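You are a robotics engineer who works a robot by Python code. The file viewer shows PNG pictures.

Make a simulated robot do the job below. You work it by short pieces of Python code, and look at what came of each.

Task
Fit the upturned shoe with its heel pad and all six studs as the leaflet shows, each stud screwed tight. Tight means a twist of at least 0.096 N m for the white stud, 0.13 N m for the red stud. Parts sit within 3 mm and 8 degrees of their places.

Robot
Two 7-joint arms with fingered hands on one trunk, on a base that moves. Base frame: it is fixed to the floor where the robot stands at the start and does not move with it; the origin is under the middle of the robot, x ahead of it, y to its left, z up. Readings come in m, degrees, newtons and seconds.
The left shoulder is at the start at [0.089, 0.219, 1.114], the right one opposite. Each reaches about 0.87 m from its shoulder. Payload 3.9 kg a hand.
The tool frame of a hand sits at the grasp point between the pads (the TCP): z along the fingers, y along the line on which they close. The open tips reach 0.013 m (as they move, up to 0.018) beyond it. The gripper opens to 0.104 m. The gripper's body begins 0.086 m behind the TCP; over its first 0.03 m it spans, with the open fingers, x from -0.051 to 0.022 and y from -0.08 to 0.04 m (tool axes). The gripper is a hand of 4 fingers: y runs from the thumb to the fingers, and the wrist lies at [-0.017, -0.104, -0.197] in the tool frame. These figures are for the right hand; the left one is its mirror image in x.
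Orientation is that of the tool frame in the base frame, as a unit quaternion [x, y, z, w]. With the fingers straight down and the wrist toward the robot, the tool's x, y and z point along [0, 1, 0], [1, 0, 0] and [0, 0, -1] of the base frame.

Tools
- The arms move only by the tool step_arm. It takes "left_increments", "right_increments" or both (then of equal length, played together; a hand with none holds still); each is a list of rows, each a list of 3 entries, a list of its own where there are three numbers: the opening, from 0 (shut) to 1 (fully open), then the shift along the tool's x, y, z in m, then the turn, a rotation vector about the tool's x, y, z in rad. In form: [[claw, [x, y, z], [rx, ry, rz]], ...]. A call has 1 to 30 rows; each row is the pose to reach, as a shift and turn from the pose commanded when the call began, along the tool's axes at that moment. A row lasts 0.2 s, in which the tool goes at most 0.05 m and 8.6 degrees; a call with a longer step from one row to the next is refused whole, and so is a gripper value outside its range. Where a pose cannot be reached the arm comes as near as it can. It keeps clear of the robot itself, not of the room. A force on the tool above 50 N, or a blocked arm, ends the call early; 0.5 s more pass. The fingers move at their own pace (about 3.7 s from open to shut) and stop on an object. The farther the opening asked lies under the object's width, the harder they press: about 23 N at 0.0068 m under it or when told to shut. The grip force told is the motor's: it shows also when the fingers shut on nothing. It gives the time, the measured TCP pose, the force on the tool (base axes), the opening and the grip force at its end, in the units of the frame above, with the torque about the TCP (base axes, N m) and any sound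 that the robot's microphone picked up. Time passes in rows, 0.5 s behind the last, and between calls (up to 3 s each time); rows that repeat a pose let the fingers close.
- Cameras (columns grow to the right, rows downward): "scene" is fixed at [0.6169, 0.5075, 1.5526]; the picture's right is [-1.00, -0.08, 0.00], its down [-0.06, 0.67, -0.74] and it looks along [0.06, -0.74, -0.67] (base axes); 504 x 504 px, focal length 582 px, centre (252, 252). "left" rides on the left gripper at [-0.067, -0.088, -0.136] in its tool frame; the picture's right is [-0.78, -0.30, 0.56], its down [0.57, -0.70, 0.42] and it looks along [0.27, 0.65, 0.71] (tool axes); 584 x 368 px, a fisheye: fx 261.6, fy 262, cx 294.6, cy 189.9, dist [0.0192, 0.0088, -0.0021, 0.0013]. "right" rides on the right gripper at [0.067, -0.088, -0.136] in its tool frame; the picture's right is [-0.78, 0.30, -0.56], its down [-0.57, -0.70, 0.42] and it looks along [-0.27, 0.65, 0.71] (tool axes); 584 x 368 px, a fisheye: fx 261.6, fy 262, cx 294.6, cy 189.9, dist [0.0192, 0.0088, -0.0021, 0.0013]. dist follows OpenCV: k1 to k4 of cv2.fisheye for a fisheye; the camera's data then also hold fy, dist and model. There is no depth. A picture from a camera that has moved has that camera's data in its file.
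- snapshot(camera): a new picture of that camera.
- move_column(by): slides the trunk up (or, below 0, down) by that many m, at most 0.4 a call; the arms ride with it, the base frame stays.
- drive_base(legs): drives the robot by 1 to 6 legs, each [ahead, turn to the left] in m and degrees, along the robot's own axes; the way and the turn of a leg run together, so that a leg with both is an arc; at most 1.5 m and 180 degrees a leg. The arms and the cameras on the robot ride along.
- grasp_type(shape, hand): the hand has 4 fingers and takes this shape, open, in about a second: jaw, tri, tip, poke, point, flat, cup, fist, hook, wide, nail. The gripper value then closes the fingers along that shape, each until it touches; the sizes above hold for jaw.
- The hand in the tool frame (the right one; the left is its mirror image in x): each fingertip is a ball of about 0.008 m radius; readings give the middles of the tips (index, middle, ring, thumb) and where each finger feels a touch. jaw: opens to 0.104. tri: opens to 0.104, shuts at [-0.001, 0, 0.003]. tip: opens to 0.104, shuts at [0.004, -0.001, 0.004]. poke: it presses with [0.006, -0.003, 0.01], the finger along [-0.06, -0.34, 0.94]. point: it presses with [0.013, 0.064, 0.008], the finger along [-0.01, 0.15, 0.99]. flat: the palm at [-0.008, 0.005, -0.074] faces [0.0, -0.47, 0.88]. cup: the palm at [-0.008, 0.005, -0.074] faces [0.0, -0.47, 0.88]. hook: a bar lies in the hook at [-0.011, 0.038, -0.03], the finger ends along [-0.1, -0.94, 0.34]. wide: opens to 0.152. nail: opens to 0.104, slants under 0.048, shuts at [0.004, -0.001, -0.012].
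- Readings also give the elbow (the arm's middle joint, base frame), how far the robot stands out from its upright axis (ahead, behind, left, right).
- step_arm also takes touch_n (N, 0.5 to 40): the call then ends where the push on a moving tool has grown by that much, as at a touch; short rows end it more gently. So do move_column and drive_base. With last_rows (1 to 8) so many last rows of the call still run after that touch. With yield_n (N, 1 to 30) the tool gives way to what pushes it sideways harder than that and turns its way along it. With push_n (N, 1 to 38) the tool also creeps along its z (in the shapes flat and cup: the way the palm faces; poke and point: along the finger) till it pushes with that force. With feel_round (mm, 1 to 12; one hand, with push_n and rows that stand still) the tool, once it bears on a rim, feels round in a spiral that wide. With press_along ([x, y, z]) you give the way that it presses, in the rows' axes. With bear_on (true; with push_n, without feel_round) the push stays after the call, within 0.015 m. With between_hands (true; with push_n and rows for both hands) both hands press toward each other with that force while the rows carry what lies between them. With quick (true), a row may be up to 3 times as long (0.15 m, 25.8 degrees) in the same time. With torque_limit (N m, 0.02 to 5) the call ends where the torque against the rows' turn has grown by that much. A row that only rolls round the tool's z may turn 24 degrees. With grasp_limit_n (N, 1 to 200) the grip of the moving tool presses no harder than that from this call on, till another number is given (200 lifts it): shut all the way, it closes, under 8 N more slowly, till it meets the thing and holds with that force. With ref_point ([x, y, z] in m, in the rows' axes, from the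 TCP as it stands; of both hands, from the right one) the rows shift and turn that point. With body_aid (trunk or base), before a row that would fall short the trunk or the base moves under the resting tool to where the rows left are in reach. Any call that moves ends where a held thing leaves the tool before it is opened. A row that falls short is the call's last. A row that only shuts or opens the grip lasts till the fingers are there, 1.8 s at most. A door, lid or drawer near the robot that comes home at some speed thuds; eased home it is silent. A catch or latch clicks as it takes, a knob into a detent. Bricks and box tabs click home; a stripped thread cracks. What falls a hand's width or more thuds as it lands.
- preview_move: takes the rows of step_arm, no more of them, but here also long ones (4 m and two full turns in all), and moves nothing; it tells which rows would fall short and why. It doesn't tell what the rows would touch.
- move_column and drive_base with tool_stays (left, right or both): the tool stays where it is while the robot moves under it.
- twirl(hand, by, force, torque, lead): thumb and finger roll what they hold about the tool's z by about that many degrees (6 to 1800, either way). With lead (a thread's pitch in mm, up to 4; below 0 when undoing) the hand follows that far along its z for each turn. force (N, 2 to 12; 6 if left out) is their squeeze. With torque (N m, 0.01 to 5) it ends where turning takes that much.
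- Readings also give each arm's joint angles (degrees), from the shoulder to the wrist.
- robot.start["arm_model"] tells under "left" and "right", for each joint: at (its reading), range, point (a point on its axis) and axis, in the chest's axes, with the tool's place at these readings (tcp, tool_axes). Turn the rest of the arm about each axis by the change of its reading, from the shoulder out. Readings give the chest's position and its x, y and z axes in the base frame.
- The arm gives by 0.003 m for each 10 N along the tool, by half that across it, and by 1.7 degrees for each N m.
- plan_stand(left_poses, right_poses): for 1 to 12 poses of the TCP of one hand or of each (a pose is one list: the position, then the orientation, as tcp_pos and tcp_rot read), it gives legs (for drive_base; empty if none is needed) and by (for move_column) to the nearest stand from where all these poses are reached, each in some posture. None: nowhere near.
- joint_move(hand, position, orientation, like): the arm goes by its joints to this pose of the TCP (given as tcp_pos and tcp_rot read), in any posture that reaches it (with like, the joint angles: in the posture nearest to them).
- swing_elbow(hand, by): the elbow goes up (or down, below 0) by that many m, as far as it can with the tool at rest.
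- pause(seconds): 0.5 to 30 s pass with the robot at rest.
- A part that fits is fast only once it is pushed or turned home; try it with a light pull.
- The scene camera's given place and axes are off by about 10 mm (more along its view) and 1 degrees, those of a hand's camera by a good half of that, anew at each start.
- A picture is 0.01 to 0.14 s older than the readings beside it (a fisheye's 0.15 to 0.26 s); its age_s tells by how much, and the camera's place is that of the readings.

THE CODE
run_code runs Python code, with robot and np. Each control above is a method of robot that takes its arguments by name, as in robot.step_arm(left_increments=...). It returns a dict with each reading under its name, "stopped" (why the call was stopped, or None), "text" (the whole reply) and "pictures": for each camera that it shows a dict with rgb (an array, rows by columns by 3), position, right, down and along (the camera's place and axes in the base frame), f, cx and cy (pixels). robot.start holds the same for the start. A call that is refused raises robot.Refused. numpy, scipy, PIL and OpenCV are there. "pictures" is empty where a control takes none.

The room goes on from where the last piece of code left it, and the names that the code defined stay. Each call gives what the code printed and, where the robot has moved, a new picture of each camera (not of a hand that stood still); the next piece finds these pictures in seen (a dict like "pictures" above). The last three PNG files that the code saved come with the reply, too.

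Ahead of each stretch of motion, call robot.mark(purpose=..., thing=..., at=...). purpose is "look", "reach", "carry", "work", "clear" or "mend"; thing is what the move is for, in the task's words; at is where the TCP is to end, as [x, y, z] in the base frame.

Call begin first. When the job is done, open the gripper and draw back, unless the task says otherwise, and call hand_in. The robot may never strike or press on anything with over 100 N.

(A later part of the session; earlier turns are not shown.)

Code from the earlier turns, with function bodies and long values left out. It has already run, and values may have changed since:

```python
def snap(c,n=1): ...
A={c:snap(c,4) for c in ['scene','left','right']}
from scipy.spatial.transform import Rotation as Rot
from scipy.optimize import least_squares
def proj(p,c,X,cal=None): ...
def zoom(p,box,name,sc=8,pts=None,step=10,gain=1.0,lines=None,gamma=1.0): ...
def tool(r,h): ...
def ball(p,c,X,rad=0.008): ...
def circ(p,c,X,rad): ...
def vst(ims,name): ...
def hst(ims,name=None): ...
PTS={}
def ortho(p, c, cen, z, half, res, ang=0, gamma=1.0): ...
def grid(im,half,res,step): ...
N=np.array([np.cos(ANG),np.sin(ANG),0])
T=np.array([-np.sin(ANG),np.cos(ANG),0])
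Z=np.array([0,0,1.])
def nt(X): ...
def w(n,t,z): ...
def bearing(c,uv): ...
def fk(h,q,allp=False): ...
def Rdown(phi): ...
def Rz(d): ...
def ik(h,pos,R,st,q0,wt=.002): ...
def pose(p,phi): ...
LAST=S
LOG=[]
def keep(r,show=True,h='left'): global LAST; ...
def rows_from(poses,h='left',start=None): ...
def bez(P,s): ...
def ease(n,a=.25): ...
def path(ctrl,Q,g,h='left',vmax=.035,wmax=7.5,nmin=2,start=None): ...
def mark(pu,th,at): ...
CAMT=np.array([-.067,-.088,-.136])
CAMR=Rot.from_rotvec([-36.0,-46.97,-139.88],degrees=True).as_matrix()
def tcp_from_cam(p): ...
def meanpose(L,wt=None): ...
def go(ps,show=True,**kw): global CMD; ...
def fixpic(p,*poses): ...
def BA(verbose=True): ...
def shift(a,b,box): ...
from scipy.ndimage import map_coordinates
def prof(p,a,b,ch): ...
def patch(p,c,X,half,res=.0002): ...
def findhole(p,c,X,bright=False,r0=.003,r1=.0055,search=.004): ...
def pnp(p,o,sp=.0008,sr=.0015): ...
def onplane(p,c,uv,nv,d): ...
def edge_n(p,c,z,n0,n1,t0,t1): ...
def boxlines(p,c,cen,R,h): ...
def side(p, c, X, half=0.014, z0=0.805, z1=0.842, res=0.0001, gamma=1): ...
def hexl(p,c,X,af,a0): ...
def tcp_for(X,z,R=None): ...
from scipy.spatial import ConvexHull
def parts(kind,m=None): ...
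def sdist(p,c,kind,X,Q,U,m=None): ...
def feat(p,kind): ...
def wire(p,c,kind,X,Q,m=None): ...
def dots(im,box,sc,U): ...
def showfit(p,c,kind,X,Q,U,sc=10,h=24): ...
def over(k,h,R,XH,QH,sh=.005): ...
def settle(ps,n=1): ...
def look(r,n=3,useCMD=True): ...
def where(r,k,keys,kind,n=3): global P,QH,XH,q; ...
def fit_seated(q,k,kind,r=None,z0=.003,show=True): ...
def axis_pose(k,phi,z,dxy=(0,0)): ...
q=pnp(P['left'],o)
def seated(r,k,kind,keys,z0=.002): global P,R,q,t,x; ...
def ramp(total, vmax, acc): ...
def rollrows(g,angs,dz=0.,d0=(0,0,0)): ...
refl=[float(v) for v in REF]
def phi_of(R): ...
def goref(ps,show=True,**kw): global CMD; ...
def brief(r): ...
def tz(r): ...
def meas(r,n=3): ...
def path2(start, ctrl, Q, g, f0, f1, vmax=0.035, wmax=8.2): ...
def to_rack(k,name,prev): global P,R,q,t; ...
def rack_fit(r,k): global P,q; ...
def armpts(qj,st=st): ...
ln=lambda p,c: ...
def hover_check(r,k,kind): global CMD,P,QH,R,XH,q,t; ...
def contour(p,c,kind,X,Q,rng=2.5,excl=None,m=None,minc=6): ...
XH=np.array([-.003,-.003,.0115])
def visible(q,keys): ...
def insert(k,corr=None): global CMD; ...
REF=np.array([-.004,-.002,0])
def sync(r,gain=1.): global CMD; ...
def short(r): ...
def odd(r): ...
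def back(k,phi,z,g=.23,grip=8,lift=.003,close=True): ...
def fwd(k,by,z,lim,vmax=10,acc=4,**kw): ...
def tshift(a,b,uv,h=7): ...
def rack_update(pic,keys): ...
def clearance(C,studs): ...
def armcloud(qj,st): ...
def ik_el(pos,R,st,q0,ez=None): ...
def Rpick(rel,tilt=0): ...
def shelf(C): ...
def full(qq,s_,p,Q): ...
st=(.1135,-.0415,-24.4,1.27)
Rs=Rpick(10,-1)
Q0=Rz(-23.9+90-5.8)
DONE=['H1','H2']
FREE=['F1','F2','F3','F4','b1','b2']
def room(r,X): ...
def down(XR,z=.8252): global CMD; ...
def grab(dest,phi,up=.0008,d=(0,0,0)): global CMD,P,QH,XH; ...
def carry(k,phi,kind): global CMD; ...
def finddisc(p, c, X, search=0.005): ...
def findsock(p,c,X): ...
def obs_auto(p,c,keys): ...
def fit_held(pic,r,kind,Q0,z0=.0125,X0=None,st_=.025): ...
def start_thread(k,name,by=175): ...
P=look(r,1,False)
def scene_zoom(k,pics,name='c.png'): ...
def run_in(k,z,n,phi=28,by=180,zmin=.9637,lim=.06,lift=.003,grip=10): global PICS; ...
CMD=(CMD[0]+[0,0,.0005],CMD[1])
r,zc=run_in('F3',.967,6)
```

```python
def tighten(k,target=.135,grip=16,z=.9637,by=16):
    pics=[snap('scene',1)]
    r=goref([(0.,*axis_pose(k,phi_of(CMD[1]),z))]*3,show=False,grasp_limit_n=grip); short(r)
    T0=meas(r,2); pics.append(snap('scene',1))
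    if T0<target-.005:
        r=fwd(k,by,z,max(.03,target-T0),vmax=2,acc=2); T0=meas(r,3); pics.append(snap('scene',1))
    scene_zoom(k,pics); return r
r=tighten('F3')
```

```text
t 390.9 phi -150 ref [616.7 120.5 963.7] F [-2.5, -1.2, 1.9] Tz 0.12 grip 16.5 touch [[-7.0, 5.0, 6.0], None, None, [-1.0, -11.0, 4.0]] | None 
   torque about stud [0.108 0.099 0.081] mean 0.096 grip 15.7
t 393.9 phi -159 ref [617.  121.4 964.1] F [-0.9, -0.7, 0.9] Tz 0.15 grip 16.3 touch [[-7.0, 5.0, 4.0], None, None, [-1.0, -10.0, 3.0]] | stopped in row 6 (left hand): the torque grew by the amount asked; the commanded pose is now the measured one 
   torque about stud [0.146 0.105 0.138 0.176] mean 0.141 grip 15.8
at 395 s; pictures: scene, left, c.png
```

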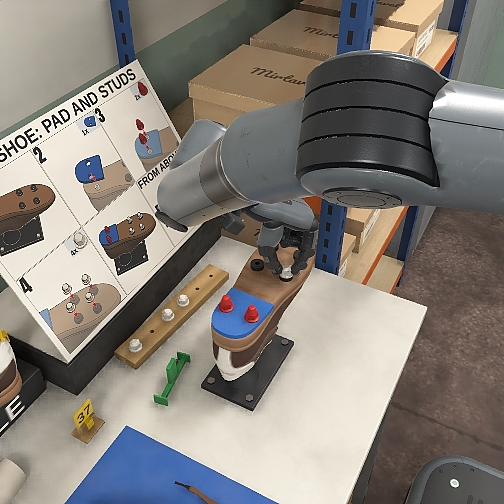

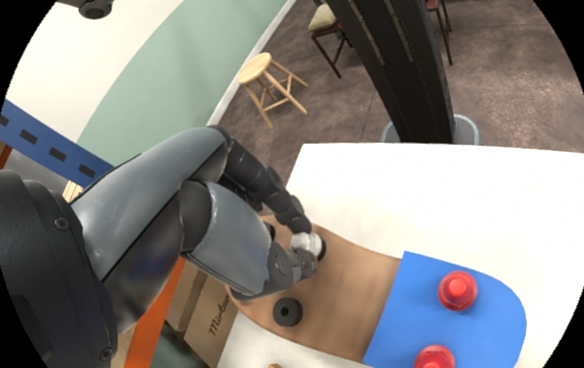

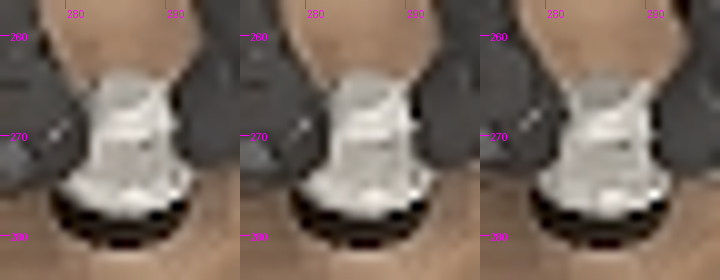

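```python
def path3(start,ctrl,phi,g,f0,f1,vmax=.033,wmax=14):
    t,R=start; p0=phi_of(R); ss=np.linspace(0,1,400); C=np.array([bez([t]+list(ctrl),s) for s in ss]); L=np.r_[0,np.cumsum(np.linalg.norm(np.diff(C,axis=0),axis=1))]
    u=np.clip((L/L[-1]-f0)/(f1-f0),0,1); fr=u*u*(3-2*u)
    c=np.hypot(np.diff(L)/vmax,np.diff(fr)*abs(phi-p0)/wmax); c=np.r_[0,np.cumsum(c)]
    for n in range(3,40):
        e=ease(n,min(.25,2.5/n))
        if np.diff(np.r_[0,e]).max()*c[-1]<=1: break
    return [(g,bez([t]+list(ctrl),s),Rdown(p0+(phi-p0)*np.interp(s,ss,fr))) for s in np.interp(e*c[-1],c,ss)]
def to_rack(k):
    global CMD
    sync(LAST,.6); p,Q=CMD; Q=Rdown(phi_of(Q)); hov=tcp_for(PTS[k],.860)-.002*N
    mark('clear','white stud',p+[0,0,.015])
    r=go([(.23,p+[0,0,z],Q) for z in (.0005,.003,.015)],show=False)
    if odd(r): brief(r); return r
    mark('reach','white stud',tcp_for(PTS[k],.826))
    ps=path3(CMD,[CMD[0]+[0,0,.04],hov+[0,0,.2]-.03*N,hov+[0,0,.11]-.005*N,hov+[0,0,.003]],phi_of(Rs),.23,0,.78)+[(.23,hov+[0,0,.0005],Rs),(.23,hov,Rs)]
    pv=robot.preview_move(left_increments=rows_from(ps+[(.23,tcp_for(PTS[k],.826),Rs)],start=CMD)); print(len(ps),pv['text'][:300].split('\nleft f')[0])
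    if 'every row' not in pv['text']: raise Exception('reach')
    r=go(ps,show=False); brief(r); return r
DONE.append('F3'); FREE.remove('F3')
Rs=Rpick(70)
r=to_rack('W3'); XR=rack_fit(r,'W3'); room(r,XR)
```

```text
24 left hand would fall short: row 12, 13, 14, 15, 16, 17, 18, 19, 20, 21, 22, 23, 24, 25 (row 12: joint 5, 7 at its end (1 is at the shoulder); short by 0.006 m and 8.0 degrees; another posture of the arm reaches the last pose; with body_aid the robot looks for a place from which the rows are in reach
Traceback (most recent call last):
  File "code83", line 23, in <module>
    r=to_rack('W3'); XR=rack_fit(r,'W3'); room(r,XR)
  File "code83", line 19, in to_rack
    if 'every row' not in pv['text']: raise Exception('reach')
                                      ^^^^^^^^^^^^^^^^^^^^^^^^
Exception: reach
at 396 s; pictures: scene, left
```

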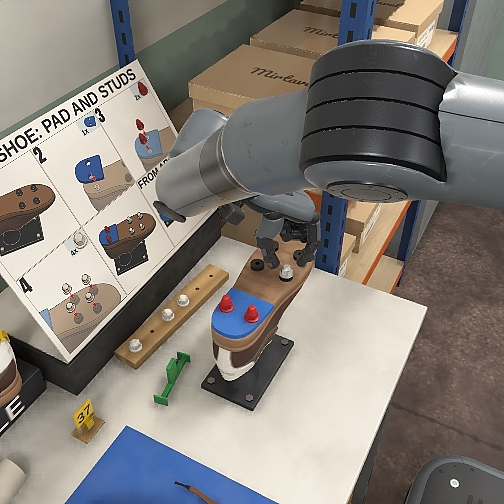

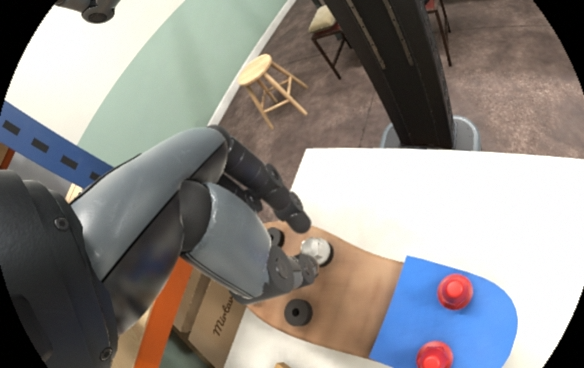

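```python
print(LAST['left_joint angles'],nt(LAST['left_elbow']))
def sweep(k,n,d0,z=.0):
    # turn starts at once, travel starts at fraction d0 of the time
    t,R=CMD; p0=phi_of(R); p1=phi_of(Rs); hov=tcp_for(PTS[k],.860)-.002*N
    ctrl=[t,t+[0,0,.04+z],hov+[0,0,.2+z]-.03*N,hov+[0,0,.11]-.005*N,hov+[0,0,.003]]
    ss=np.linspace(0,1,300); C=np.array([bez(ctrl,s) for s in ss]); L=np.r_[0,np.cumsum(np.linalg.norm(np.diff(C,axis=0),axis=1))]
    a=ramp(p1-p0,14,6); a=np.r_[a,[a[-1]]*(n-len(a))]
    u=(np.arange(n)+.5)/n; v=np.minimum(np.clip((u-d0)/.2,.12,1),np.clip((1-u)/.15,0,1)); e=np.cumsum(v)/v.sum()
    return [(.23,bez(ctrl,np.interp(s*L[-1],L,ss)),Rdown(p0+b)) for s,b in zip(e,a)]+[(.23,hov+[0,0,.0005],Rs),(.23,hov,Rs)]
for n,d0,z in [(23,.2,0),(24,.35,0),(24,.35,.03),(26,.5,0)]:
    ps=sweep('W3',n,d0,z); pv=robot.preview_move(left_increments=rows_from(ps+[(.23,tcp_for(PTS['W3'],.826),Rs)],start=CMD)); print(n,d0,z,pv['text'][:260].split('\nleft f')[0])
```

```text
[97.0, 52.1, -124.7, 80.6, -21.3, 66.9, 55.0] [0.4659061  0.35751329 1.3501    ]
23 0.2 0 left hand would fall short: row 10, 11, 12, 13, 14, 15, 16, 17, 18, 19, 20, 21, 22, 23, 24, 25, 26 (row 10: joint 5, 7 at its end (1 is at the shoulder); short by 0.005 m and 4.0 degrees; another posture of the arm reaches the last pose; with body_aid the robo
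24 0.35 0 left hand would fall short: row 10, 11, 12, 13, 14, 15 (row 10: joint 5, 7 at its end (1 is at the shoulder); short by 0.002 m and 5.0 degrees; another posture of the arm reaches the last pose; with body_aid the robot looks for a place from which the rows are 
24 0.35 0.03 left hand would fall short: row 10, 11, 12, 13, 14, 15 (row 10: joint 5, 7 at its end (1 is at the shoulder); short by 0.002 m and 5.0 degrees; another posture of the arm reaches the last pose; with body_aid the robot looks for a place from which the rows are 
26 0.5 0 left hand would fall short: row 10, 11, 12, 13, 14, 15 (row 10: joint 5, 7 at its end (1 is at the shoulder); short by 0.002 m and 5.0 degrees; another posture of the arm reaches the last pose; with body_aid the robot looks for a place from which the rows are
at 396 s; pictures: scene
```

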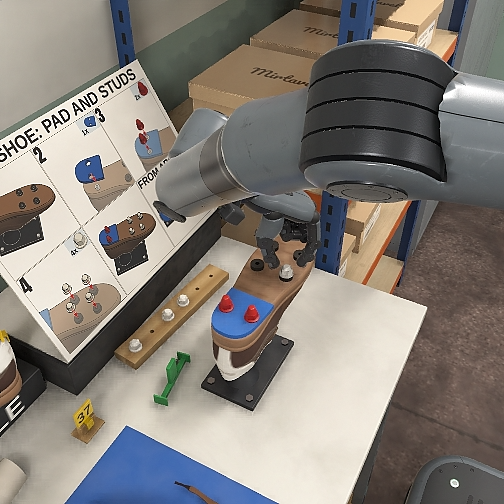

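```python
print([ (l['t'],l['left_joint angles']) for l in LOG if 329<l['t']<391][:16])
t,R=CMD
for dz,dn,dt,sp in [(0,0,0,17),(-.004,0,0,17),(0,0,0,10),(0,-.02,0,17),(0,0,.02,17),(0,0,-.02,17),(0,.02,0,17),(0,0,0,23)]:
    a=ramp(150,sp,6); ps=[(.23,t+(dz*Z+dn*N+dt*T)*min(1,(i+1)/3),Rdown(phi_of(R)+b)) for i,b in enumerate(a)]
    print(dz,dn,dt,sp,robot.preview_move(left_increments=rows_from(ps,start=CMD))['text'][:150].split('\nleft f')[0])
```

```text
[(329.4, [100.5, 51.1, -114.5, 127.2, 63.2, -84.1, 150.0]), (331.4, [100.0, 49.8, -116.0, 126.3, 62.1, -82.9, 151.2]), (335.5, [109.1, 45.5, -146.2, 87.1, 2.8, 56.4, 46.0]), (336.4, [108.1, 46.5, -144.3, 86.6, 0.5, 56.8, 47.6]), (341.4, [94.3, 50.7, -110.3, 125.2, 61.5, -88.0, 151.3]), (345.6, [96.6, 52.9, -126.4, 82.3, -18.7, 61.4, 58.1]), (350.2, [95.1, 50.3, -111.4, 125.1, 61.5, -87.3, 151.9]), (354.4, [98.0, 52.0, -128.7, 82.6, -16.5, 60.8, 56.7]), (359.1, [96.6, 49.7, -112.9, 125.2, 62.2, -85.9, 152.5]), (363.3, [97.1, 52.6, -127.2, 82.6, -18.1, 60.8, 57.6]), (367.8, [96.4, 49.8, -113.0, 125.1, 61.8, -85.8, 152.6]), (372.0, [96.5, 52.6, -126.7, 82.2, -18.5, 60.9, 57.9]), (376.7, [96.2, 50.0, -112.9, 125.2, 61.8, -85.8, 152.5]), (380.9, [96.9, 52.3, -127.5, 82.1, -17.5, 61.1, 57.2]), (385.6, [96.3, 49.9, -113.0, 124.9, 62.0, -85.8, 152.4]), (390.0, [96.9, 53.3, -127.3, 83.4, -17.3, 59.3, 58.5])]
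0 0 0 17 every row is in reach
-0.004 0 0 17 every row is in reach
0 0 0 10 every row is in reach
0 -0.02 0 17 every row is in reach
0 0 0.02 17 every row is in reach
0 0 -0.02 17 every row is in reach
0 0.02 0 17 every row is in reach
0 0 0 23 every row is in reach
at 396 s; pictures: scene
```

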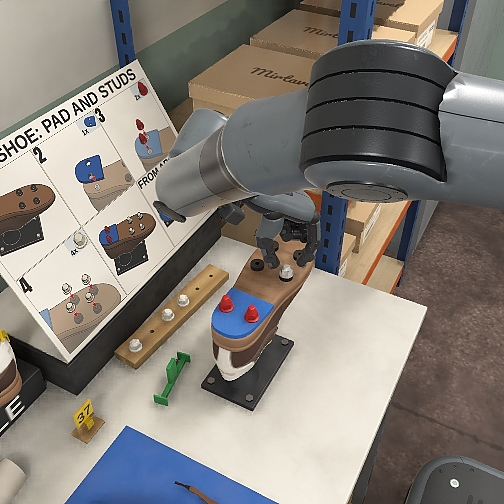

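```python
def sweep(k,n,d0,up=.005):
    t,R=CMD; p0=phi_of(R); p1=phi_of(Rs); hov=tcp_for(PTS[k],.860)-.002*N; zt=t[2]+up
    top=np.r_[hov[:2],zt]
    ctrl=[t+[0,0,up],top-.03*N+[0,0,.012],top+[0,0,.012],top-[0,0,.01],hov+[0,0,.003]]
    ss=np.linspace(0,1,300); C=np.array([bez(ctrl,s) for s in ss]); L=np.r_[0,np.cumsum(np.linalg.norm(np.diff(C,axis=0),axis=1))]
    a=ramp(p1-p0,17,6); a=np.r_[a,[a[-1]]*(n-len(a))]
    u=(np.arange(n)+.5)/n; v=np.minimum(np.clip((u-d0)/.2,np.minimum(.15,u),1),np.clip((1-u)/.15,0,1)); e=np.cumsum(v)/v.sum()
    return [(.23,bez(ctrl,np.interp(s*L[-1],L,ss)),Rdown(p0+b)) for s,b in zip(e,a)]+[(.23,hov+[0,0,.0005],Rs),(.23,hov,Rs)]
HAND=np.array([[-.012,.019,.0135],[-.004,.019,.0135],[.006,-.02,.0124],[-.006,-.02,.0124],[0,-.04,-.003],[0,-.06,-.03],[-.012,.036,-.008],[-.02,.046,-.03],[.045,.042,-.024],[.045,0,-.03],[0,-.08,-.086]])
def handroom(ps):
    best=(9,'')
    for (g,p,Q),(g2,p2,Q2) in zip(ps[:-1],ps[1:]):
        for s in (0,.5): best=min(best,clearance((1-s)*(p+HAND@Q.T)+s*(p2+HAND@Q2.T),DONE))
    return best
def sweep_go(k):
    for n,d0 in [(20,.15),(21,.3),(22,.4),(24,.5)]:
        ps=sweep(k,n,d0); pv=robot.preview_move(left_increments=rows_from(ps+[(.23,tcp_for(PTS[k],.826),Rs)],start=CMD)); hr=handroom(ps); print(n,d0,hr,pv['text'][:200].split('\nleft f')[0])
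        if 'every row' in pv['text'] and hr[0]>.002:
            r=go(ps,show=False); brief(r); return r
    raise Exception('reach')
r=sweep_go('W3'); XR=rack_fit(r,'W3'); room(r,XR)
```

```text
20 0.15 (0.011, 'F3') left hand would fall short: row 12, 13, 14, 15, 16, 17, 18, 19, 20, 21, 22, 23 (row 12: the arm is stretched; short by 0.012 m and 169.0 degrees; another posture of the arm reaches the last pose; with
21 0.3 (0.008, 'F3') every row is in reach
Traceback (most recent call last):
  File "code86", line 22, in <module>
    r=sweep_go('W3'); XR=rack_fit(r,'W3'); room(r,XR)
  File "code86", line 20, in sweep_go
    r=go(ps,show=False); brief(r); return r
  File "code14", line 11, in go
    r=robot.step_arm(left_increments=rows_from(ps,start=CMD),**kw); keep(r,show)
Refused: row 3 steps farther than a row can; nothing moved
at 396 s; pictures: scene
```

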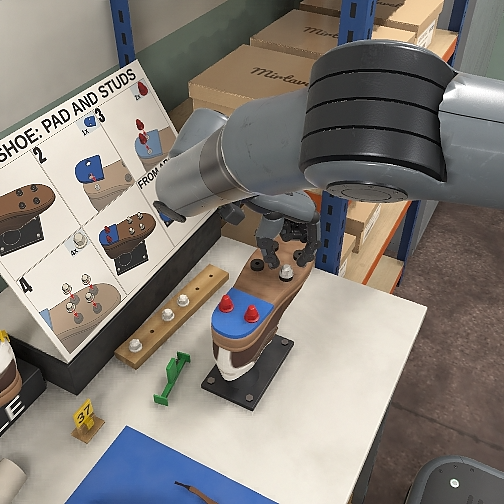

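```python
def rows_from(poses,h='left',start=None):
    t,R=start or tool(LAST,h); out=[]; prev=np.zeros(3)
    for g,p,Q in poses:
        rv=Rot.from_matrix(R.T@Q).as_rotvec(); a=np.linalg.norm(rv)
        if a>1e-6:
            alt=rv*(a-2*np.pi)/a
            if np.linalg.norm(alt-prev)<np.linalg.norm(rv-prev): rv=alt
        prev=rv; out.append([float(g),[float(v) for v in R.T@(np.array(p)-t)],[float(v) for v in rv]])
    return out
def sweep(k,n,d0,up=.005):
    t,R=CMD; p0=phi_of(R); p1=phi_of(Rs); hov=tcp_for(PTS[k],.860)-.002*N; zt=t[2]+up
    top=np.r_[hov[:2],zt]
    ctrl=[t+[0,0,up],top-.03*N+[0,0,.012],top+[0,0,.012],top-[0,0,.01],hov+[0,0,.001]]
    ss=np.linspace(0,1,300); C=np.array([bez(ctrl,s) for s in ss]); L=np.r_[0,np.cumsum(np.linalg.norm(np.diff(C,axis=0),axis=1))]
    a=ramp(p1-p0,8.5,6); n=min(29,len(a)+4); a=np.r_[a,[a[-1]]*(n-len(a))]
    u=(np.arange(n)+.5)/n; v=np.minimum(np.clip((u-d0)/.25,.15,1),np.clip((1-u)/.1,0,1)); e=np.cumsum(v)/v.sum()
    return [(.23,bez(ctrl,np.interp(s*L[-1],L,ss)),Rdown(p0+b)) for s,b in zip(e,a)]+[(.23,hov,Rs)]
def leaf(C):
    n=C@N; z=C[:,2]; return float(np.where(z<.875,.842-n,(.842+(z-.875)*.45-n)*.91).min())
def sweep_go(k):
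    for d0 in [.1,.25,.35,.45]:
        ps=sweep(k,0,d0); pv=robot.preview_move(left_increments=rows_from(ps[:-1]+[(.23,tcp_for(PTS[k],.826),Rs)],start=CMD)); hr=handroom(ps); lf=min(leaf(p+HAND@Q.T) for g,p,Q in ps)
        print(len(ps),d0,hr,round(lf,3),pv['text'][:200].split('\nleft f')[0])
        if 'every row' in pv['text'] and hr[0]>.002 and lf>.004:
            r=go(ps,show=False); brief(r); return r
    raise Exception('reach')
r=sweep_go('W3'); XR=rack_fit(r,'W3'); room(r,XR)
```

```text
30 0.1 (0.012, 'F3') 0.019 every row is in reach
t 402.8 | phi 45.7 ref [796.7 132.6 864.8] tilt [-0.002  0.001] F [0.2, 0.4, -0.8] T [-0.01, -0.05, 0.01] gap 0.0223 grip 0.1 
     tips [-0.0078, 0.0191, 0.005] [-0.0003, -0.0213, 0.003] touch None | stop: None {}
tcp-cmd [-1.6 -1.5  1.4]
W3 offset nt mm [-1.5  0.4  0. ] rms 0.37 73
posture [  85.6   18.9 -118.2   60.    80.3  -73.1  136.4] -> [  80.   14. -119.   51.   80.  -71.  135.] clearance (0.026, 'sole') shelf 0.08 fk err [ 3.6 -1.8  0.2]
at 403 s; pictures: scene, left, a.png
```

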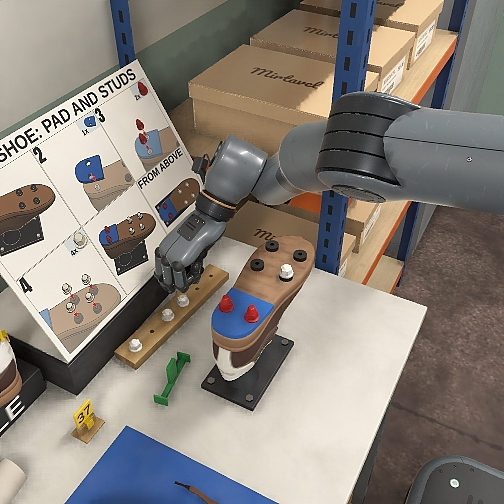

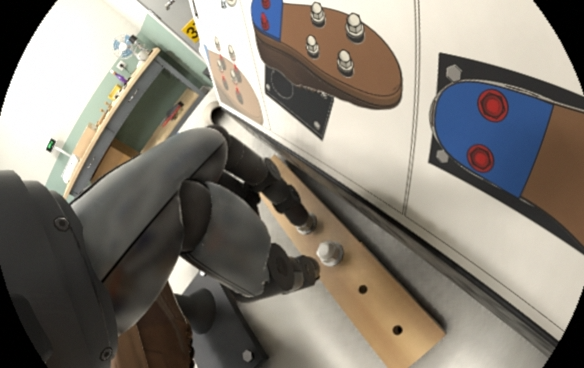

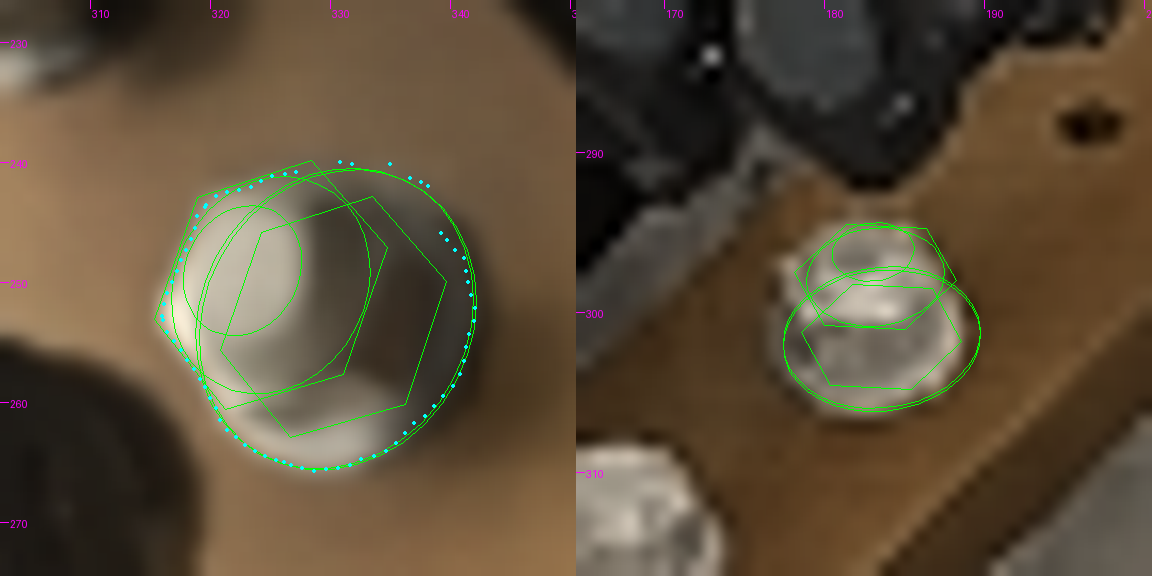

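```python
c_=nt(onplane(A['scene'],'scene',(137,59),T,-.062)); b_=nt(onplane(A['scene'],'scene',(218,208),T,-.062)); sl=(c_[0]-b_[0])/(c_[2]-b_[2]); print(c_,b_,sl)
cc=nt(tcp_for(XR,.826)+Rs@np.array([-.070,-.096,-.145])); gap=(.842+(cc[2]-.875)*sl-cc[0])/np.hypot(1,sl)-.017; print(cc,gap)
if gap>.01:
    r=down(XR,.8257); XR2=rack_fit(r,'W3'); t,R=q['tcp']; print('stud in tool',(R.T@(np.r_[XR2[:2],.825]-t)*1e3).round(1))
```

```text
[ 0.9948735 -0.062      1.133301 ] [ 0.84451755 -0.062       0.87028696] 0.5716651298338201
[0.8284213  0.02435452 0.9746    ] 0.04421926903068666
t 405.3 | phi 46.2 ref [801.3 136.3 828.5] tilt [0. 0.] F [0.4, 0.3, 0.0] T [0.0, -0.01, 0.01] gap 0.0223 grip 0.0 
     tips [-0.0078, 0.0191, 0.005] [-0.0003, -0.0213, 0.003] touch [[-0.0133, 0.0197, 0.0141], None, None, None] | stop: stopped in row 7 (left hand): the force on the tool changed by as much as was asked; the commanded pose now lies on the row's line, as far along as the tool got {}
tcp-cmd [ 2.5 -0.4  0.2]
W3 offset nt mm [0.1 0.3 0. ] rms 0.71 40
stud in tool [-3.4 -2.3  4.5]
at 405 s; pictures: scene, left, a.png
```

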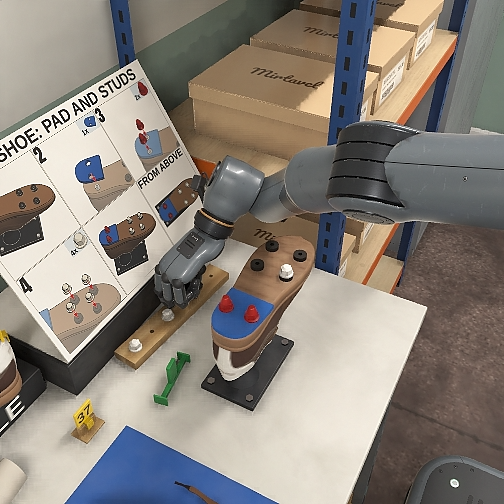

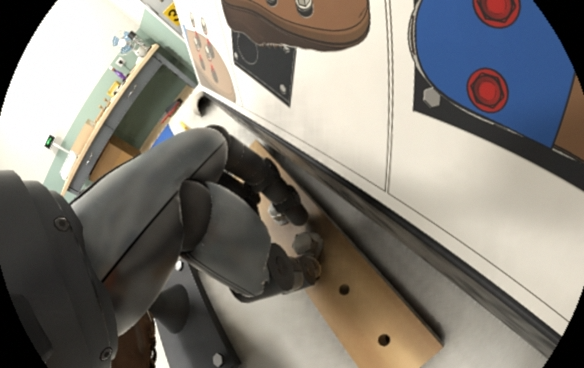

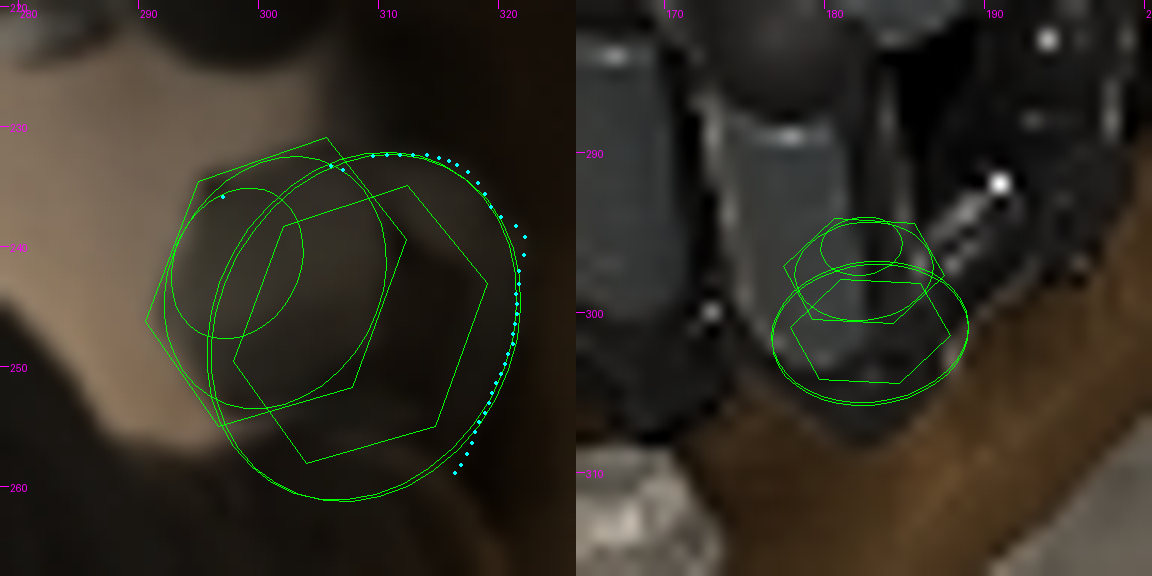

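```python
r=grab('F4',25,up=.0005,d=(0,-.001,0))
hst([zoom(P['left'],(270,205,342,277),None,8,gamma=.5)],'b.png')
```

```text
t 407.2 | phi 46.2 ref [799.7 135.  830.3] tilt [-0.002  0.001] F [-0.27, 0.04, -0.01] T [0.02, 0.02, -0.01] gap 0.0106 grip 7.6 
     tips [-0.0077, 0.0127, 0.0046] [0.0003, -0.0129, 0.0017] touch [[-0.006, 0.0067, 0.0034], None, None, [-0.0004, -0.0077, 0.0033]] | stop: None {}
t 408.5 | phi 46.2 ref [799.2 135.9 857.7] tilt [0. 0.] F [0.4, -0.6, 0.5] T [0.02, -0.01, -0.06] gap 0.0107 grip 7.6 
     tips [-0.0077, 0.0127, 0.0046] [-0.0005, -0.0133, 0.0025] touch [[-0.0064, 0.0065, 0.0035], None, None, [-0.0027, -0.0065, 0.003]] | stop: None {}
held base [-4.  -1.  13.2] axis(down) [ 0.009 -0.019  1.   ] rot [1.1 0.5 8. ] rms 0.4 16 prior [-0.  -0.8  0.7]
at 409 s; pictures: scene, left, a.png, b.png
```

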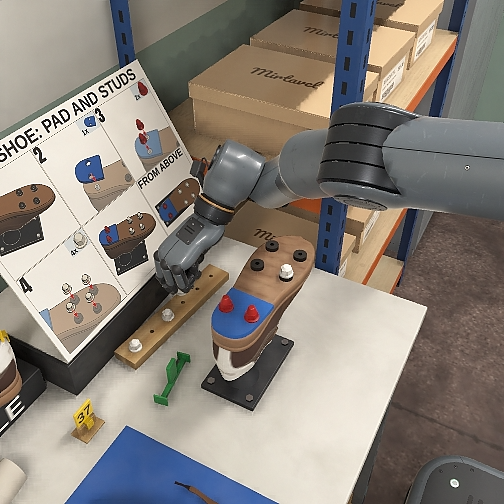

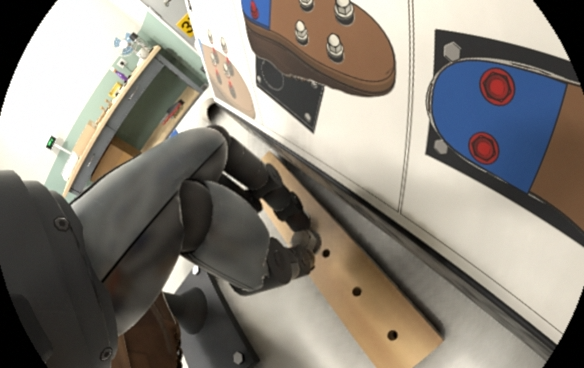

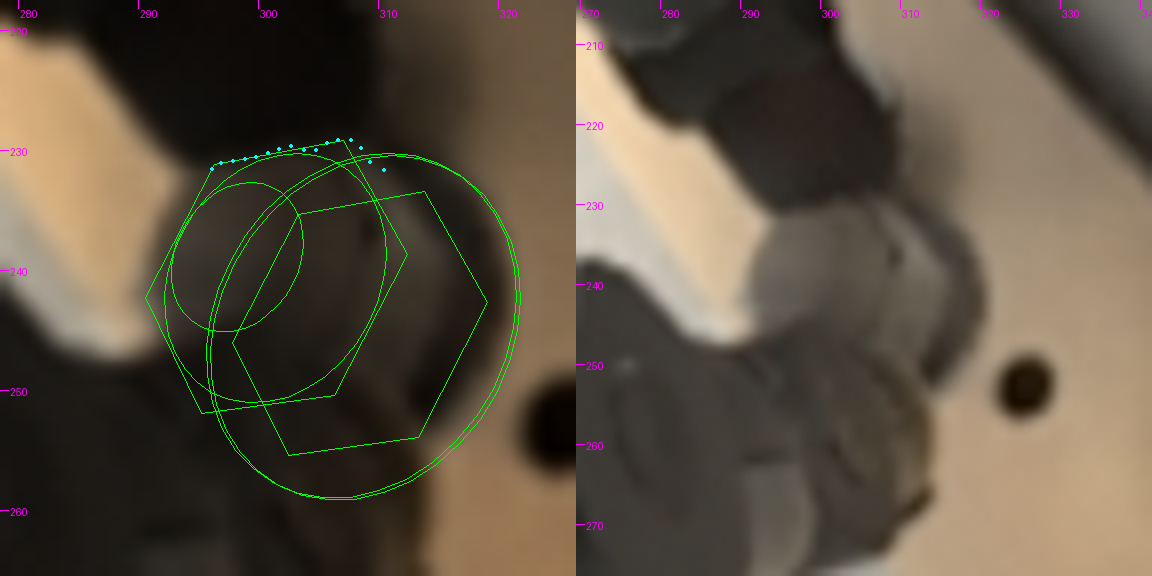

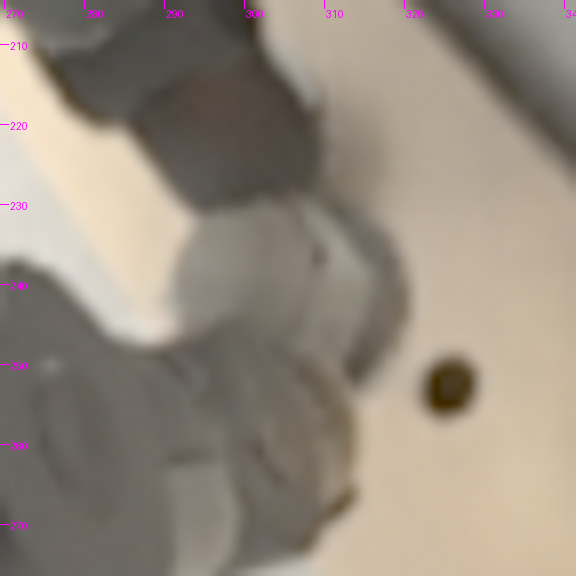

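```python
def near_ik(p,Q,q0_):
    C=Rz(st[2]); c=np.array([st[0],st[1],st[3]]); pp=C.T@(p-c); Rt=C.T@Q
    return least_squares(lambda qj:np.r_[fk('left',qj)[0]-pp,.3*Rot.from_matrix(fk('left',qj)[1]@Rt.T).as_rotvec(),1e-5*(qj-q0_)],np.array(q0_,float)).x
mins=[]
for k in ['F4','F2']:
    for phi in (28,10,-10):
        p,Q=axis_pose(k,phi,.965); qj=near_ik(p,Q,[96.3,49.9,-113,124.9,62,-85.8,152.4]); mins.append(shelf(full(qj,st,p,Q))); print(k,phi,qj.round(0),mins[-1],shelf(armcloud(qj,st)))
import inspect
def contour(p,c,kind,X,Q,rng=2.5,excl=None,m=None,minc=4):
    a3=np.sqrt(p['rgb'].astype(np.float32)*150); out=[]
    f=(a3[...,0]-a3[...,1])/(a3.sum(-1)+20)
    for a,b in parts(kind,m):
        uv=proj(p,c,X+np.r_[a,b]@Q.T); V=uv[ConvexHull(uv).vertices]; V=np.r_[V,V[:1]]
        for p0,p1 in zip(V[:-1],V[1:]):
            d=p1-p0; l=np.linalg.norm(d); n=np.array([d[1],-d[0]])/l; k=max(1,int(round(l)))
            for s in (np.arange(k)+.5)/k: out.append((p0+s*d,n))
    U=np.array([a for a,b in out]); Nn=np.array([b for a,b in out]); ok=sdist(p,c,kind,X,Q,U,m)>-.05
    res=[]; s=np.arange(-rng,rng+.01,.1)
    for u,n in zip(U[ok],Nn[ok]):
        if excl is not None and excl(u): continue
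        P=u+s[:,None]*n; sm=lambda im:np.gradient(map_coordinates(im,[P[:,1],P[:,0]],order=3,prefilter=False),.1)
        g=np.sqrt(sum(sm(a3[...,j])**2 for j in range(3))); sc=g*np.sqrt(np.maximum(-sm(f),0)) if kind=='R' else g; i=sc.argmax()
        if 0<i<len(s)-1 and g[i]>minc: res.append(P[i])
    return np.array(res)
XH,QH,im=fit_held(P['left'],r,'W',Rs.T@Q0)
if min(mins)>.02:
    r=carry('F4',25,'W'); hover_check(r,'F4','W')
```

```text
F4 28 [  96.   41. -109.  120.   67.  -89.  155.] 0.029 0.067
F4 10 [  98.   46. -114.  126.   54.  -80.  143.] 0.045 0.1
F4 -10 [  99.   52. -120.  129.   41.  -68.  130.] 0.081 0.133
F2 28 [  96.   39. -109.  111.   67.  -86.  148.] 0.029 0.046
F2 10 [  98.   44. -113.  117.   56.  -76.  137.] 0.037 0.075
F2 -10 [  99.   50. -118.  121.   44.  -64.  124.] 0.062 0.111
held base [-3.6 -0.3 12.6] axis(down) [-0.004  0.016  1.   ] rot [-0.9 -0.2  4.2] rms 0.43 50 prior [ 0.8 -0.3  0.1]
t 412.0 | phi 25.4 ref [618.   69.4 982.6] tilt [-0.005 -0.004] F [0.2, 0.4, 0.6] T [0.01, 0.02, 0.03] gap 0.0107 grip 8.5 
     tips [-0.0077, 0.0127, 0.0046] [-0.0005, -0.0133, 0.0025] touch [[-0.0059, 0.007, 0.0036], None, None, [-0.0018, -0.0069, 0.0029]] | stop: None {}
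held base [-4.3 -1.2 11.5] axis(down) [0.007 0.021 1.   ] rot [-0.3  0.6 -2.5] rms 0.51 54 prior [-0.4 -1.6 -1. ]
F2 [-1.4 -0.1] 0.15 ; 
pnp [ 0.99 -0.13  0.49] [-0.   -0.01  0.  ] res px [-0.  -0.1]
actual-cmd [ 0.9 -0.9  0.5]
tip off [ 0.4 -1.9 14.6] world tilt [-0.013 -0.013]
at 412 s; pictures: scene, left, a.png, b.png
```

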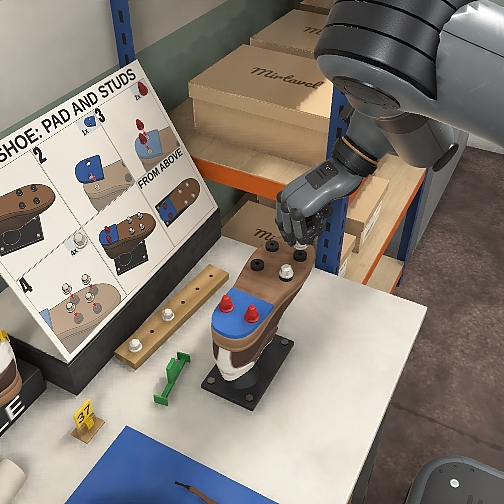

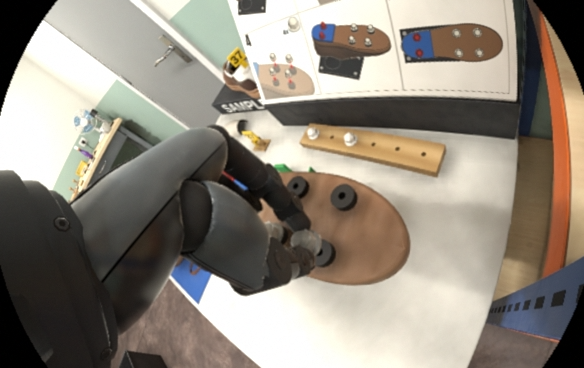

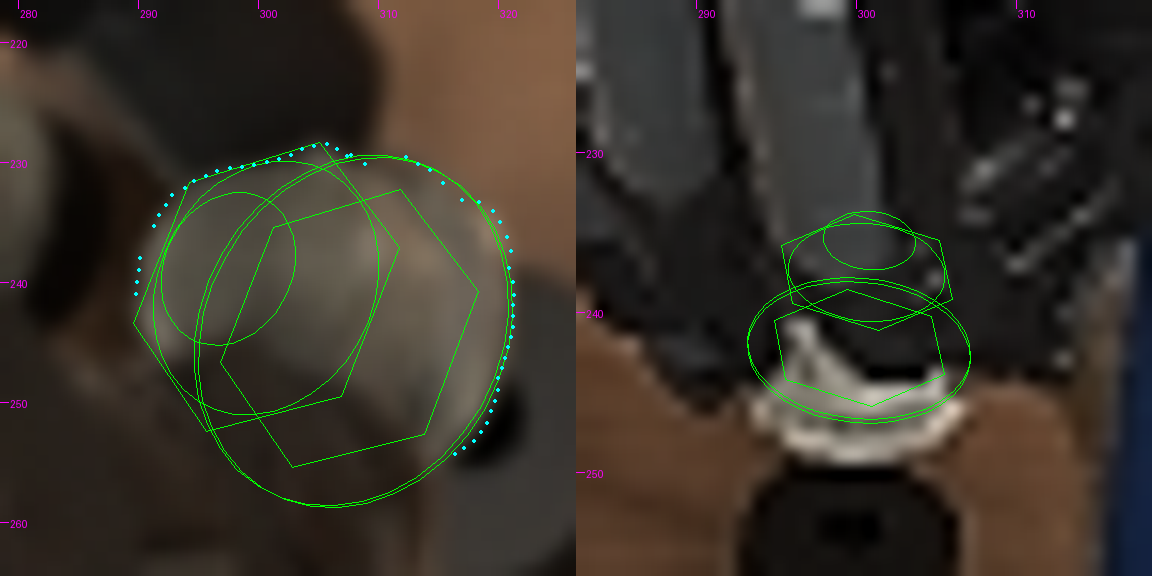

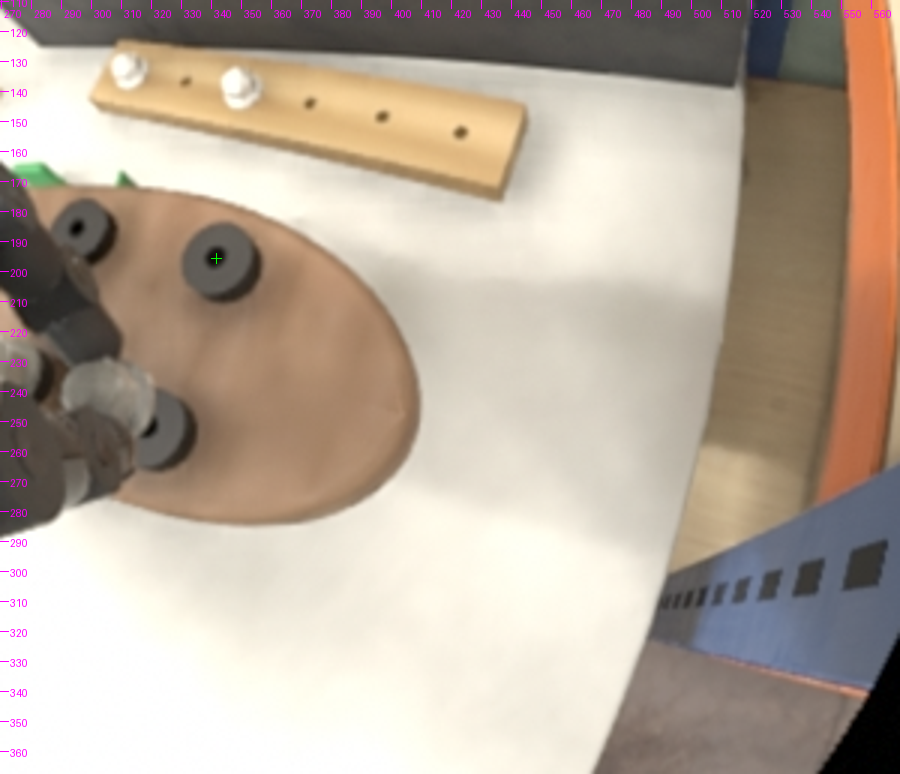

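```python
XH=np.array([-.0038,-.0006,.0128]); t=t-[0,0,.0004]
r=insert('F4',(.0005,-.0011))
def pnp(p,o,sp=.0008,sr=.0015):
    if not o: return p
    t,R=p['tcp']; X=np.array([PTS[k] for k in o]); U=np.array(list(o.values()))
    def mk(x):
        q=dict(p); t2=t+x[:3]; R2=Rot.from_rotvec(x[3:]).as_matrix()@R; q['position']=t2+R2@CAMT; q['right'],q['down'],q['along']=(R2@CAMR).T; q['tcp']=(t2,R2); return q
    s=least_squares(lambda x:np.r_[((proj(mk(x),'left',X)-U)/.3).ravel(),x[:3]/sp,x[3:]/sr],np.zeros(6),x_scale=.001)
    print('pnp',(s.x[:3]*1e3).round(2),'res px',(s.fun[:-6]*.3).round(1)); return mk(s.x)
t,R=where(r,'F4',['F2'],'W')
```

```text
t 414.1 | phi 25.4 ref [616.8  68.5 968.2] tilt [-0.002 -0.003] F [0.0, -0.5, 0.3] T [-0.01, -0.03, 0.01] gap 0.011 grip 8.1 
     tips [-0.0077, 0.0127, 0.0046] [0.0005, -0.0137, 0.0038] touch [[-0.0061, 0.0067, 0.0041], None, None, [-0.002, -0.0079, 0.0028]] | stop: stopped in row 8 (left hand): the force on the tool changed by as much as was asked; the commanded pose now lies on the row's line, as far along as the tool got {}
F2 [-2.7 -1.5] 0.21 ; 
pnp [1.63 0.73 1.35] res px [-0.1 -0.2]
held base [-4.1 -1.6 11.5] axis(down) [0.044 0.019 0.999] rot [ 0.   2.  -4.2] rms 0.45 60 prior [-1.2 -1.8 -1. ]
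flange base vs socket (n,t,z) mm [-1.  -1.6  7.2] tilt [ 0.021 -0.041  0.999] tcp [ 0.5926 -0.182   0.97  ]
at 414 s; pictures: scene, left, a.png
```

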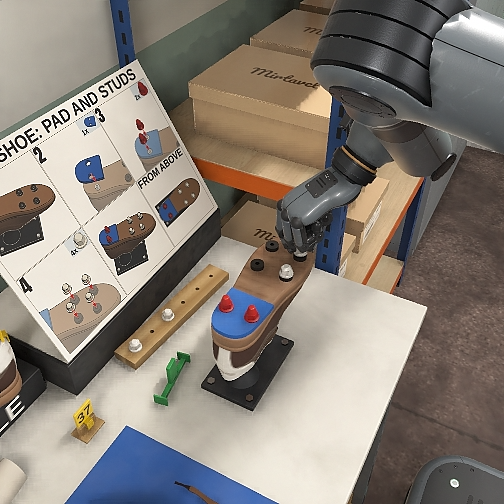

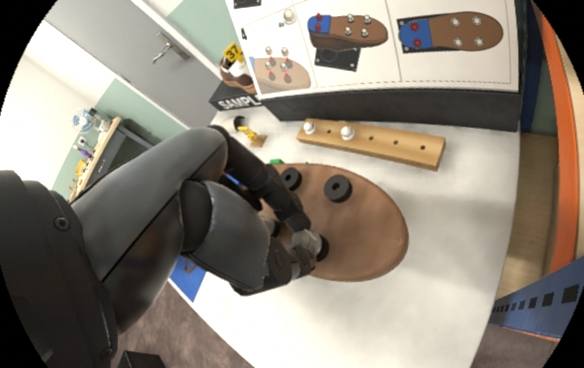

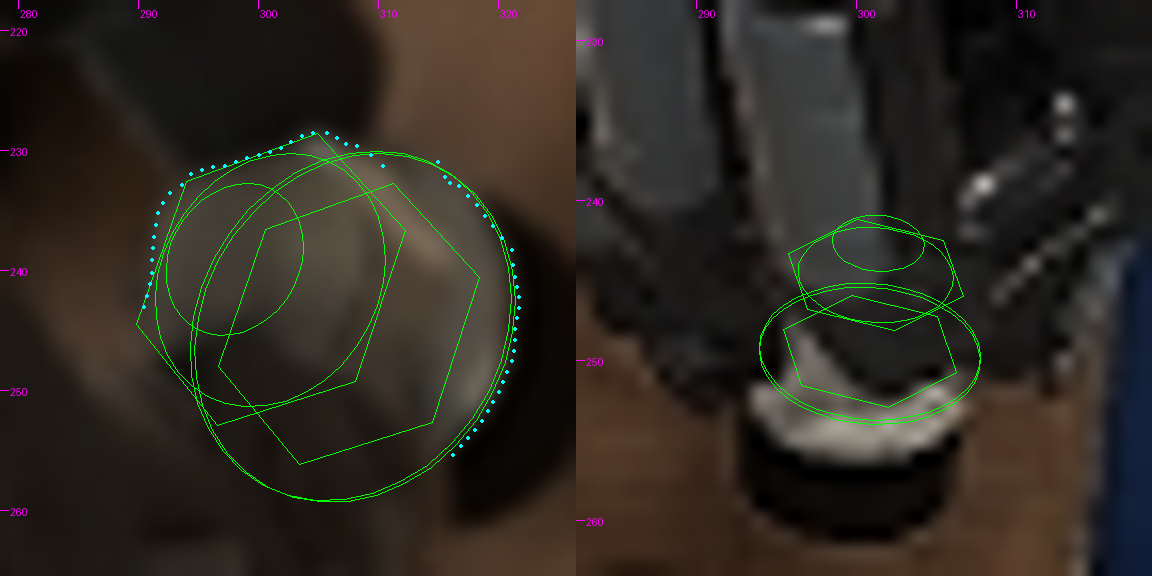

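```python
XH=np.array([-.0039,-.0012,.0125])
print(robot.preview_move(left_increments=rollrows(0.,np.r_[0,ramp(175,11,4)]),ref_point=refl)['text'][:40])
r=start_thread('F4','white stud'); print(r['left_joint angles'])
```

```text
every row is in reach
left fingertips at
t 418.2 phi -150 ref [617.1  72.1 967.4] F [-0.5, -2.7, 2.3] Tz 0.03 grip 8.1 touch [[-5.0, 7.0, 4.0], None, None, [-2.0, -8.0, 3.0]] | None 
t 419.2 | phi -149.8 ref [618.1  72.5 968.1] tilt [-0.002  0.004] F [0.8, -1.9, -1.2] T [0.0, 0.02, 0.03] gap 0.0108 grip 7.8 
     tips [-0.0077, 0.0127, 0.0046] [0.0005, -0.0137, 0.0038] touch [[-0.006, 0.0068, 0.0044], None, None, [-0.0021, -0.008, 0.0026]] | stop: None {}
[105.9, 43.2, -137.7, 84.7, -2.4, 55.2, 54.7]
at 419 s; pictures: scene, left, c.png
```

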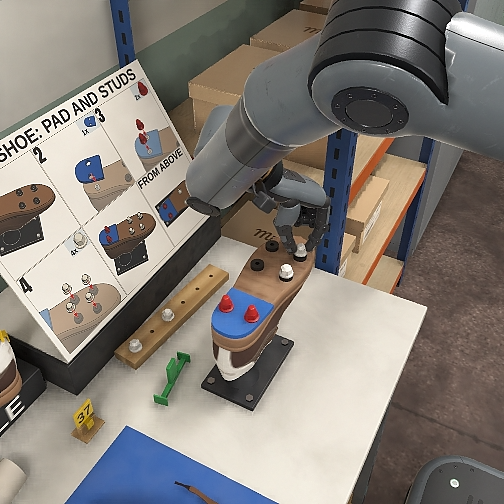

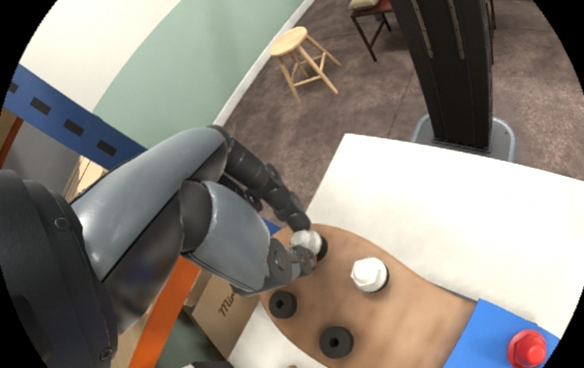

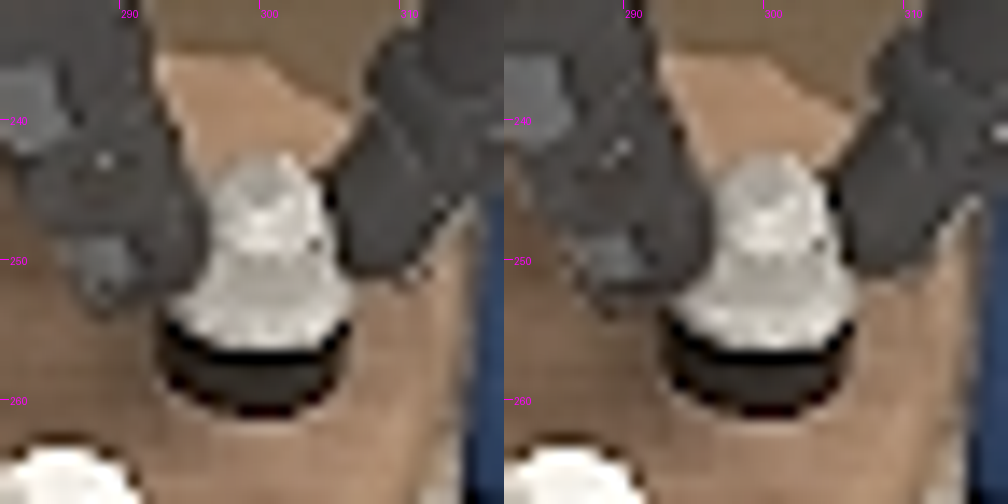

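```python
_goref=goref
def goref(ps,show=True,**kw):
    if len(ps)>8:
        t0,R0=CMD; rows=rows_from([(g,np.array(p)+Q@REF,Q) for g,p,Q in ps],start=(t0+R0@REF,R0))
        tx=robot.preview_move(left_increments=rows,ref_point=[float(v) for v in REF])['text']
        if 'every row' not in tx: raise Exception(tx[:300])
    return _goref(ps,show,**kw)
P=look(r,1,False); CMD=P['left']['tcp']; CMD=(CMD[0]+[0,0,.0005],CMD[1])
r,zc=run_in('F4',.967,7)
```

```text
t 423.9 phi 28 ref [618.8  70.9 966.4] F [-1.6, -0.6, -0.4] Tz 0.02 grip 8.0 touch [[-6.0, 5.0, 4.0], None, None, [-0.0, -9.0, 4.0]] | None 
t 428.0 phi -152 ref [617.9  71.1 967.2] F [-0.2, 0.7, 1.4] Tz 0.01 grip 9.8 touch [[-7.0, 6.0, 4.0], None, None, [-1.0, -10.0, 4.0]] | None 
t 432.7 phi 28 ref [618.4  70.2 967.8] F [0.0, -0.4, -0.1] Tz 0.05 grip 4.2 touch [[-6.0, 5.0, 4.0], None, None, [-1.0, -10.0, 3.0]] | None 
t 437.0 phi -152 ref [617.9  71.2 966.8] F [-1.7, -0.1, 0.8] Tz 0.0 grip 10.3 touch [[-7.0, 6.0, 5.0], None, None, [-1.0, -8.0, 3.0]] | None 
t 442.0 phi 28 ref [617.6  72.  967.4] F [0.3, 0.1, 0.8] Tz 0.03 grip 4.2 touch [[-7.0, 4.0, 4.0], None, None, [-0.0, -10.0, 3.0]] | None 
t 446.3 phi -152 ref [618.1  71.5 966.3] F [-0.9, -1.0, 0.6] Tz 0.01 grip 4.4 touch [[-7.0, 5.0, 5.0], None, None, [-2.0, -9.0, 3.0]] | None 
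t 451.4 phi 28 ref [619.2  71.2 965.8] F [0.9, 1.1, 0.4] Tz 0.02 grip 6.9 touch [[-6.0, 5.0, 6.0], None, None, [-2.0, -11.0, 3.0]] | None 
t 455.6 phi -152 ref [616.9  71.3 965.7] F [-2.9, -0.1, 1.9] Tz 0.03 grip 10.1 touch [[-6.0, 5.0, 5.0], None, None, [-1.0, -9.0, 3.0]] | None 
t 460.1 phi 28 ref [617.8  70.8 964.4] F [-1.3, 0.3, 0.5] Tz -0.01 grip 5.2 touch [[-7.0, 7.0, 6.0], None, None, [-1.0, -10.0, 4.0]] | None 
t 464.4 phi -152 ref [617.2  71.7 963.6] F [-0.9, -0.8, 0.2] Tz 0.01 grip 10.3 touch [[-7.0, 6.0, 5.0], None, None, [-2.0, -9.0, 3.0]] | None 
t 468.8 phi 28 ref [618.5  71.2 964.2] F [-0.7, 0.0, 1.6] Tz 0.03 grip 7.8 touch [[-6.0, 6.0, 6.0], None, None, [-0.0, -10.0, 3.0]] | None 
t 473.2 phi -150 ref [617.5  71.7 963.4] F [-0.6, -0.4, 0.4] Tz 0.11 grip 9.9 touch [[-7.0, 6.0, 5.0], None, None, [-1.0, -9.0, 3.0]] | stopped in row 19 (left hand): the torque grew by the amount asked; the commanded pose is now the measured one
at 473 s; pictures: scene, left, c.png
```

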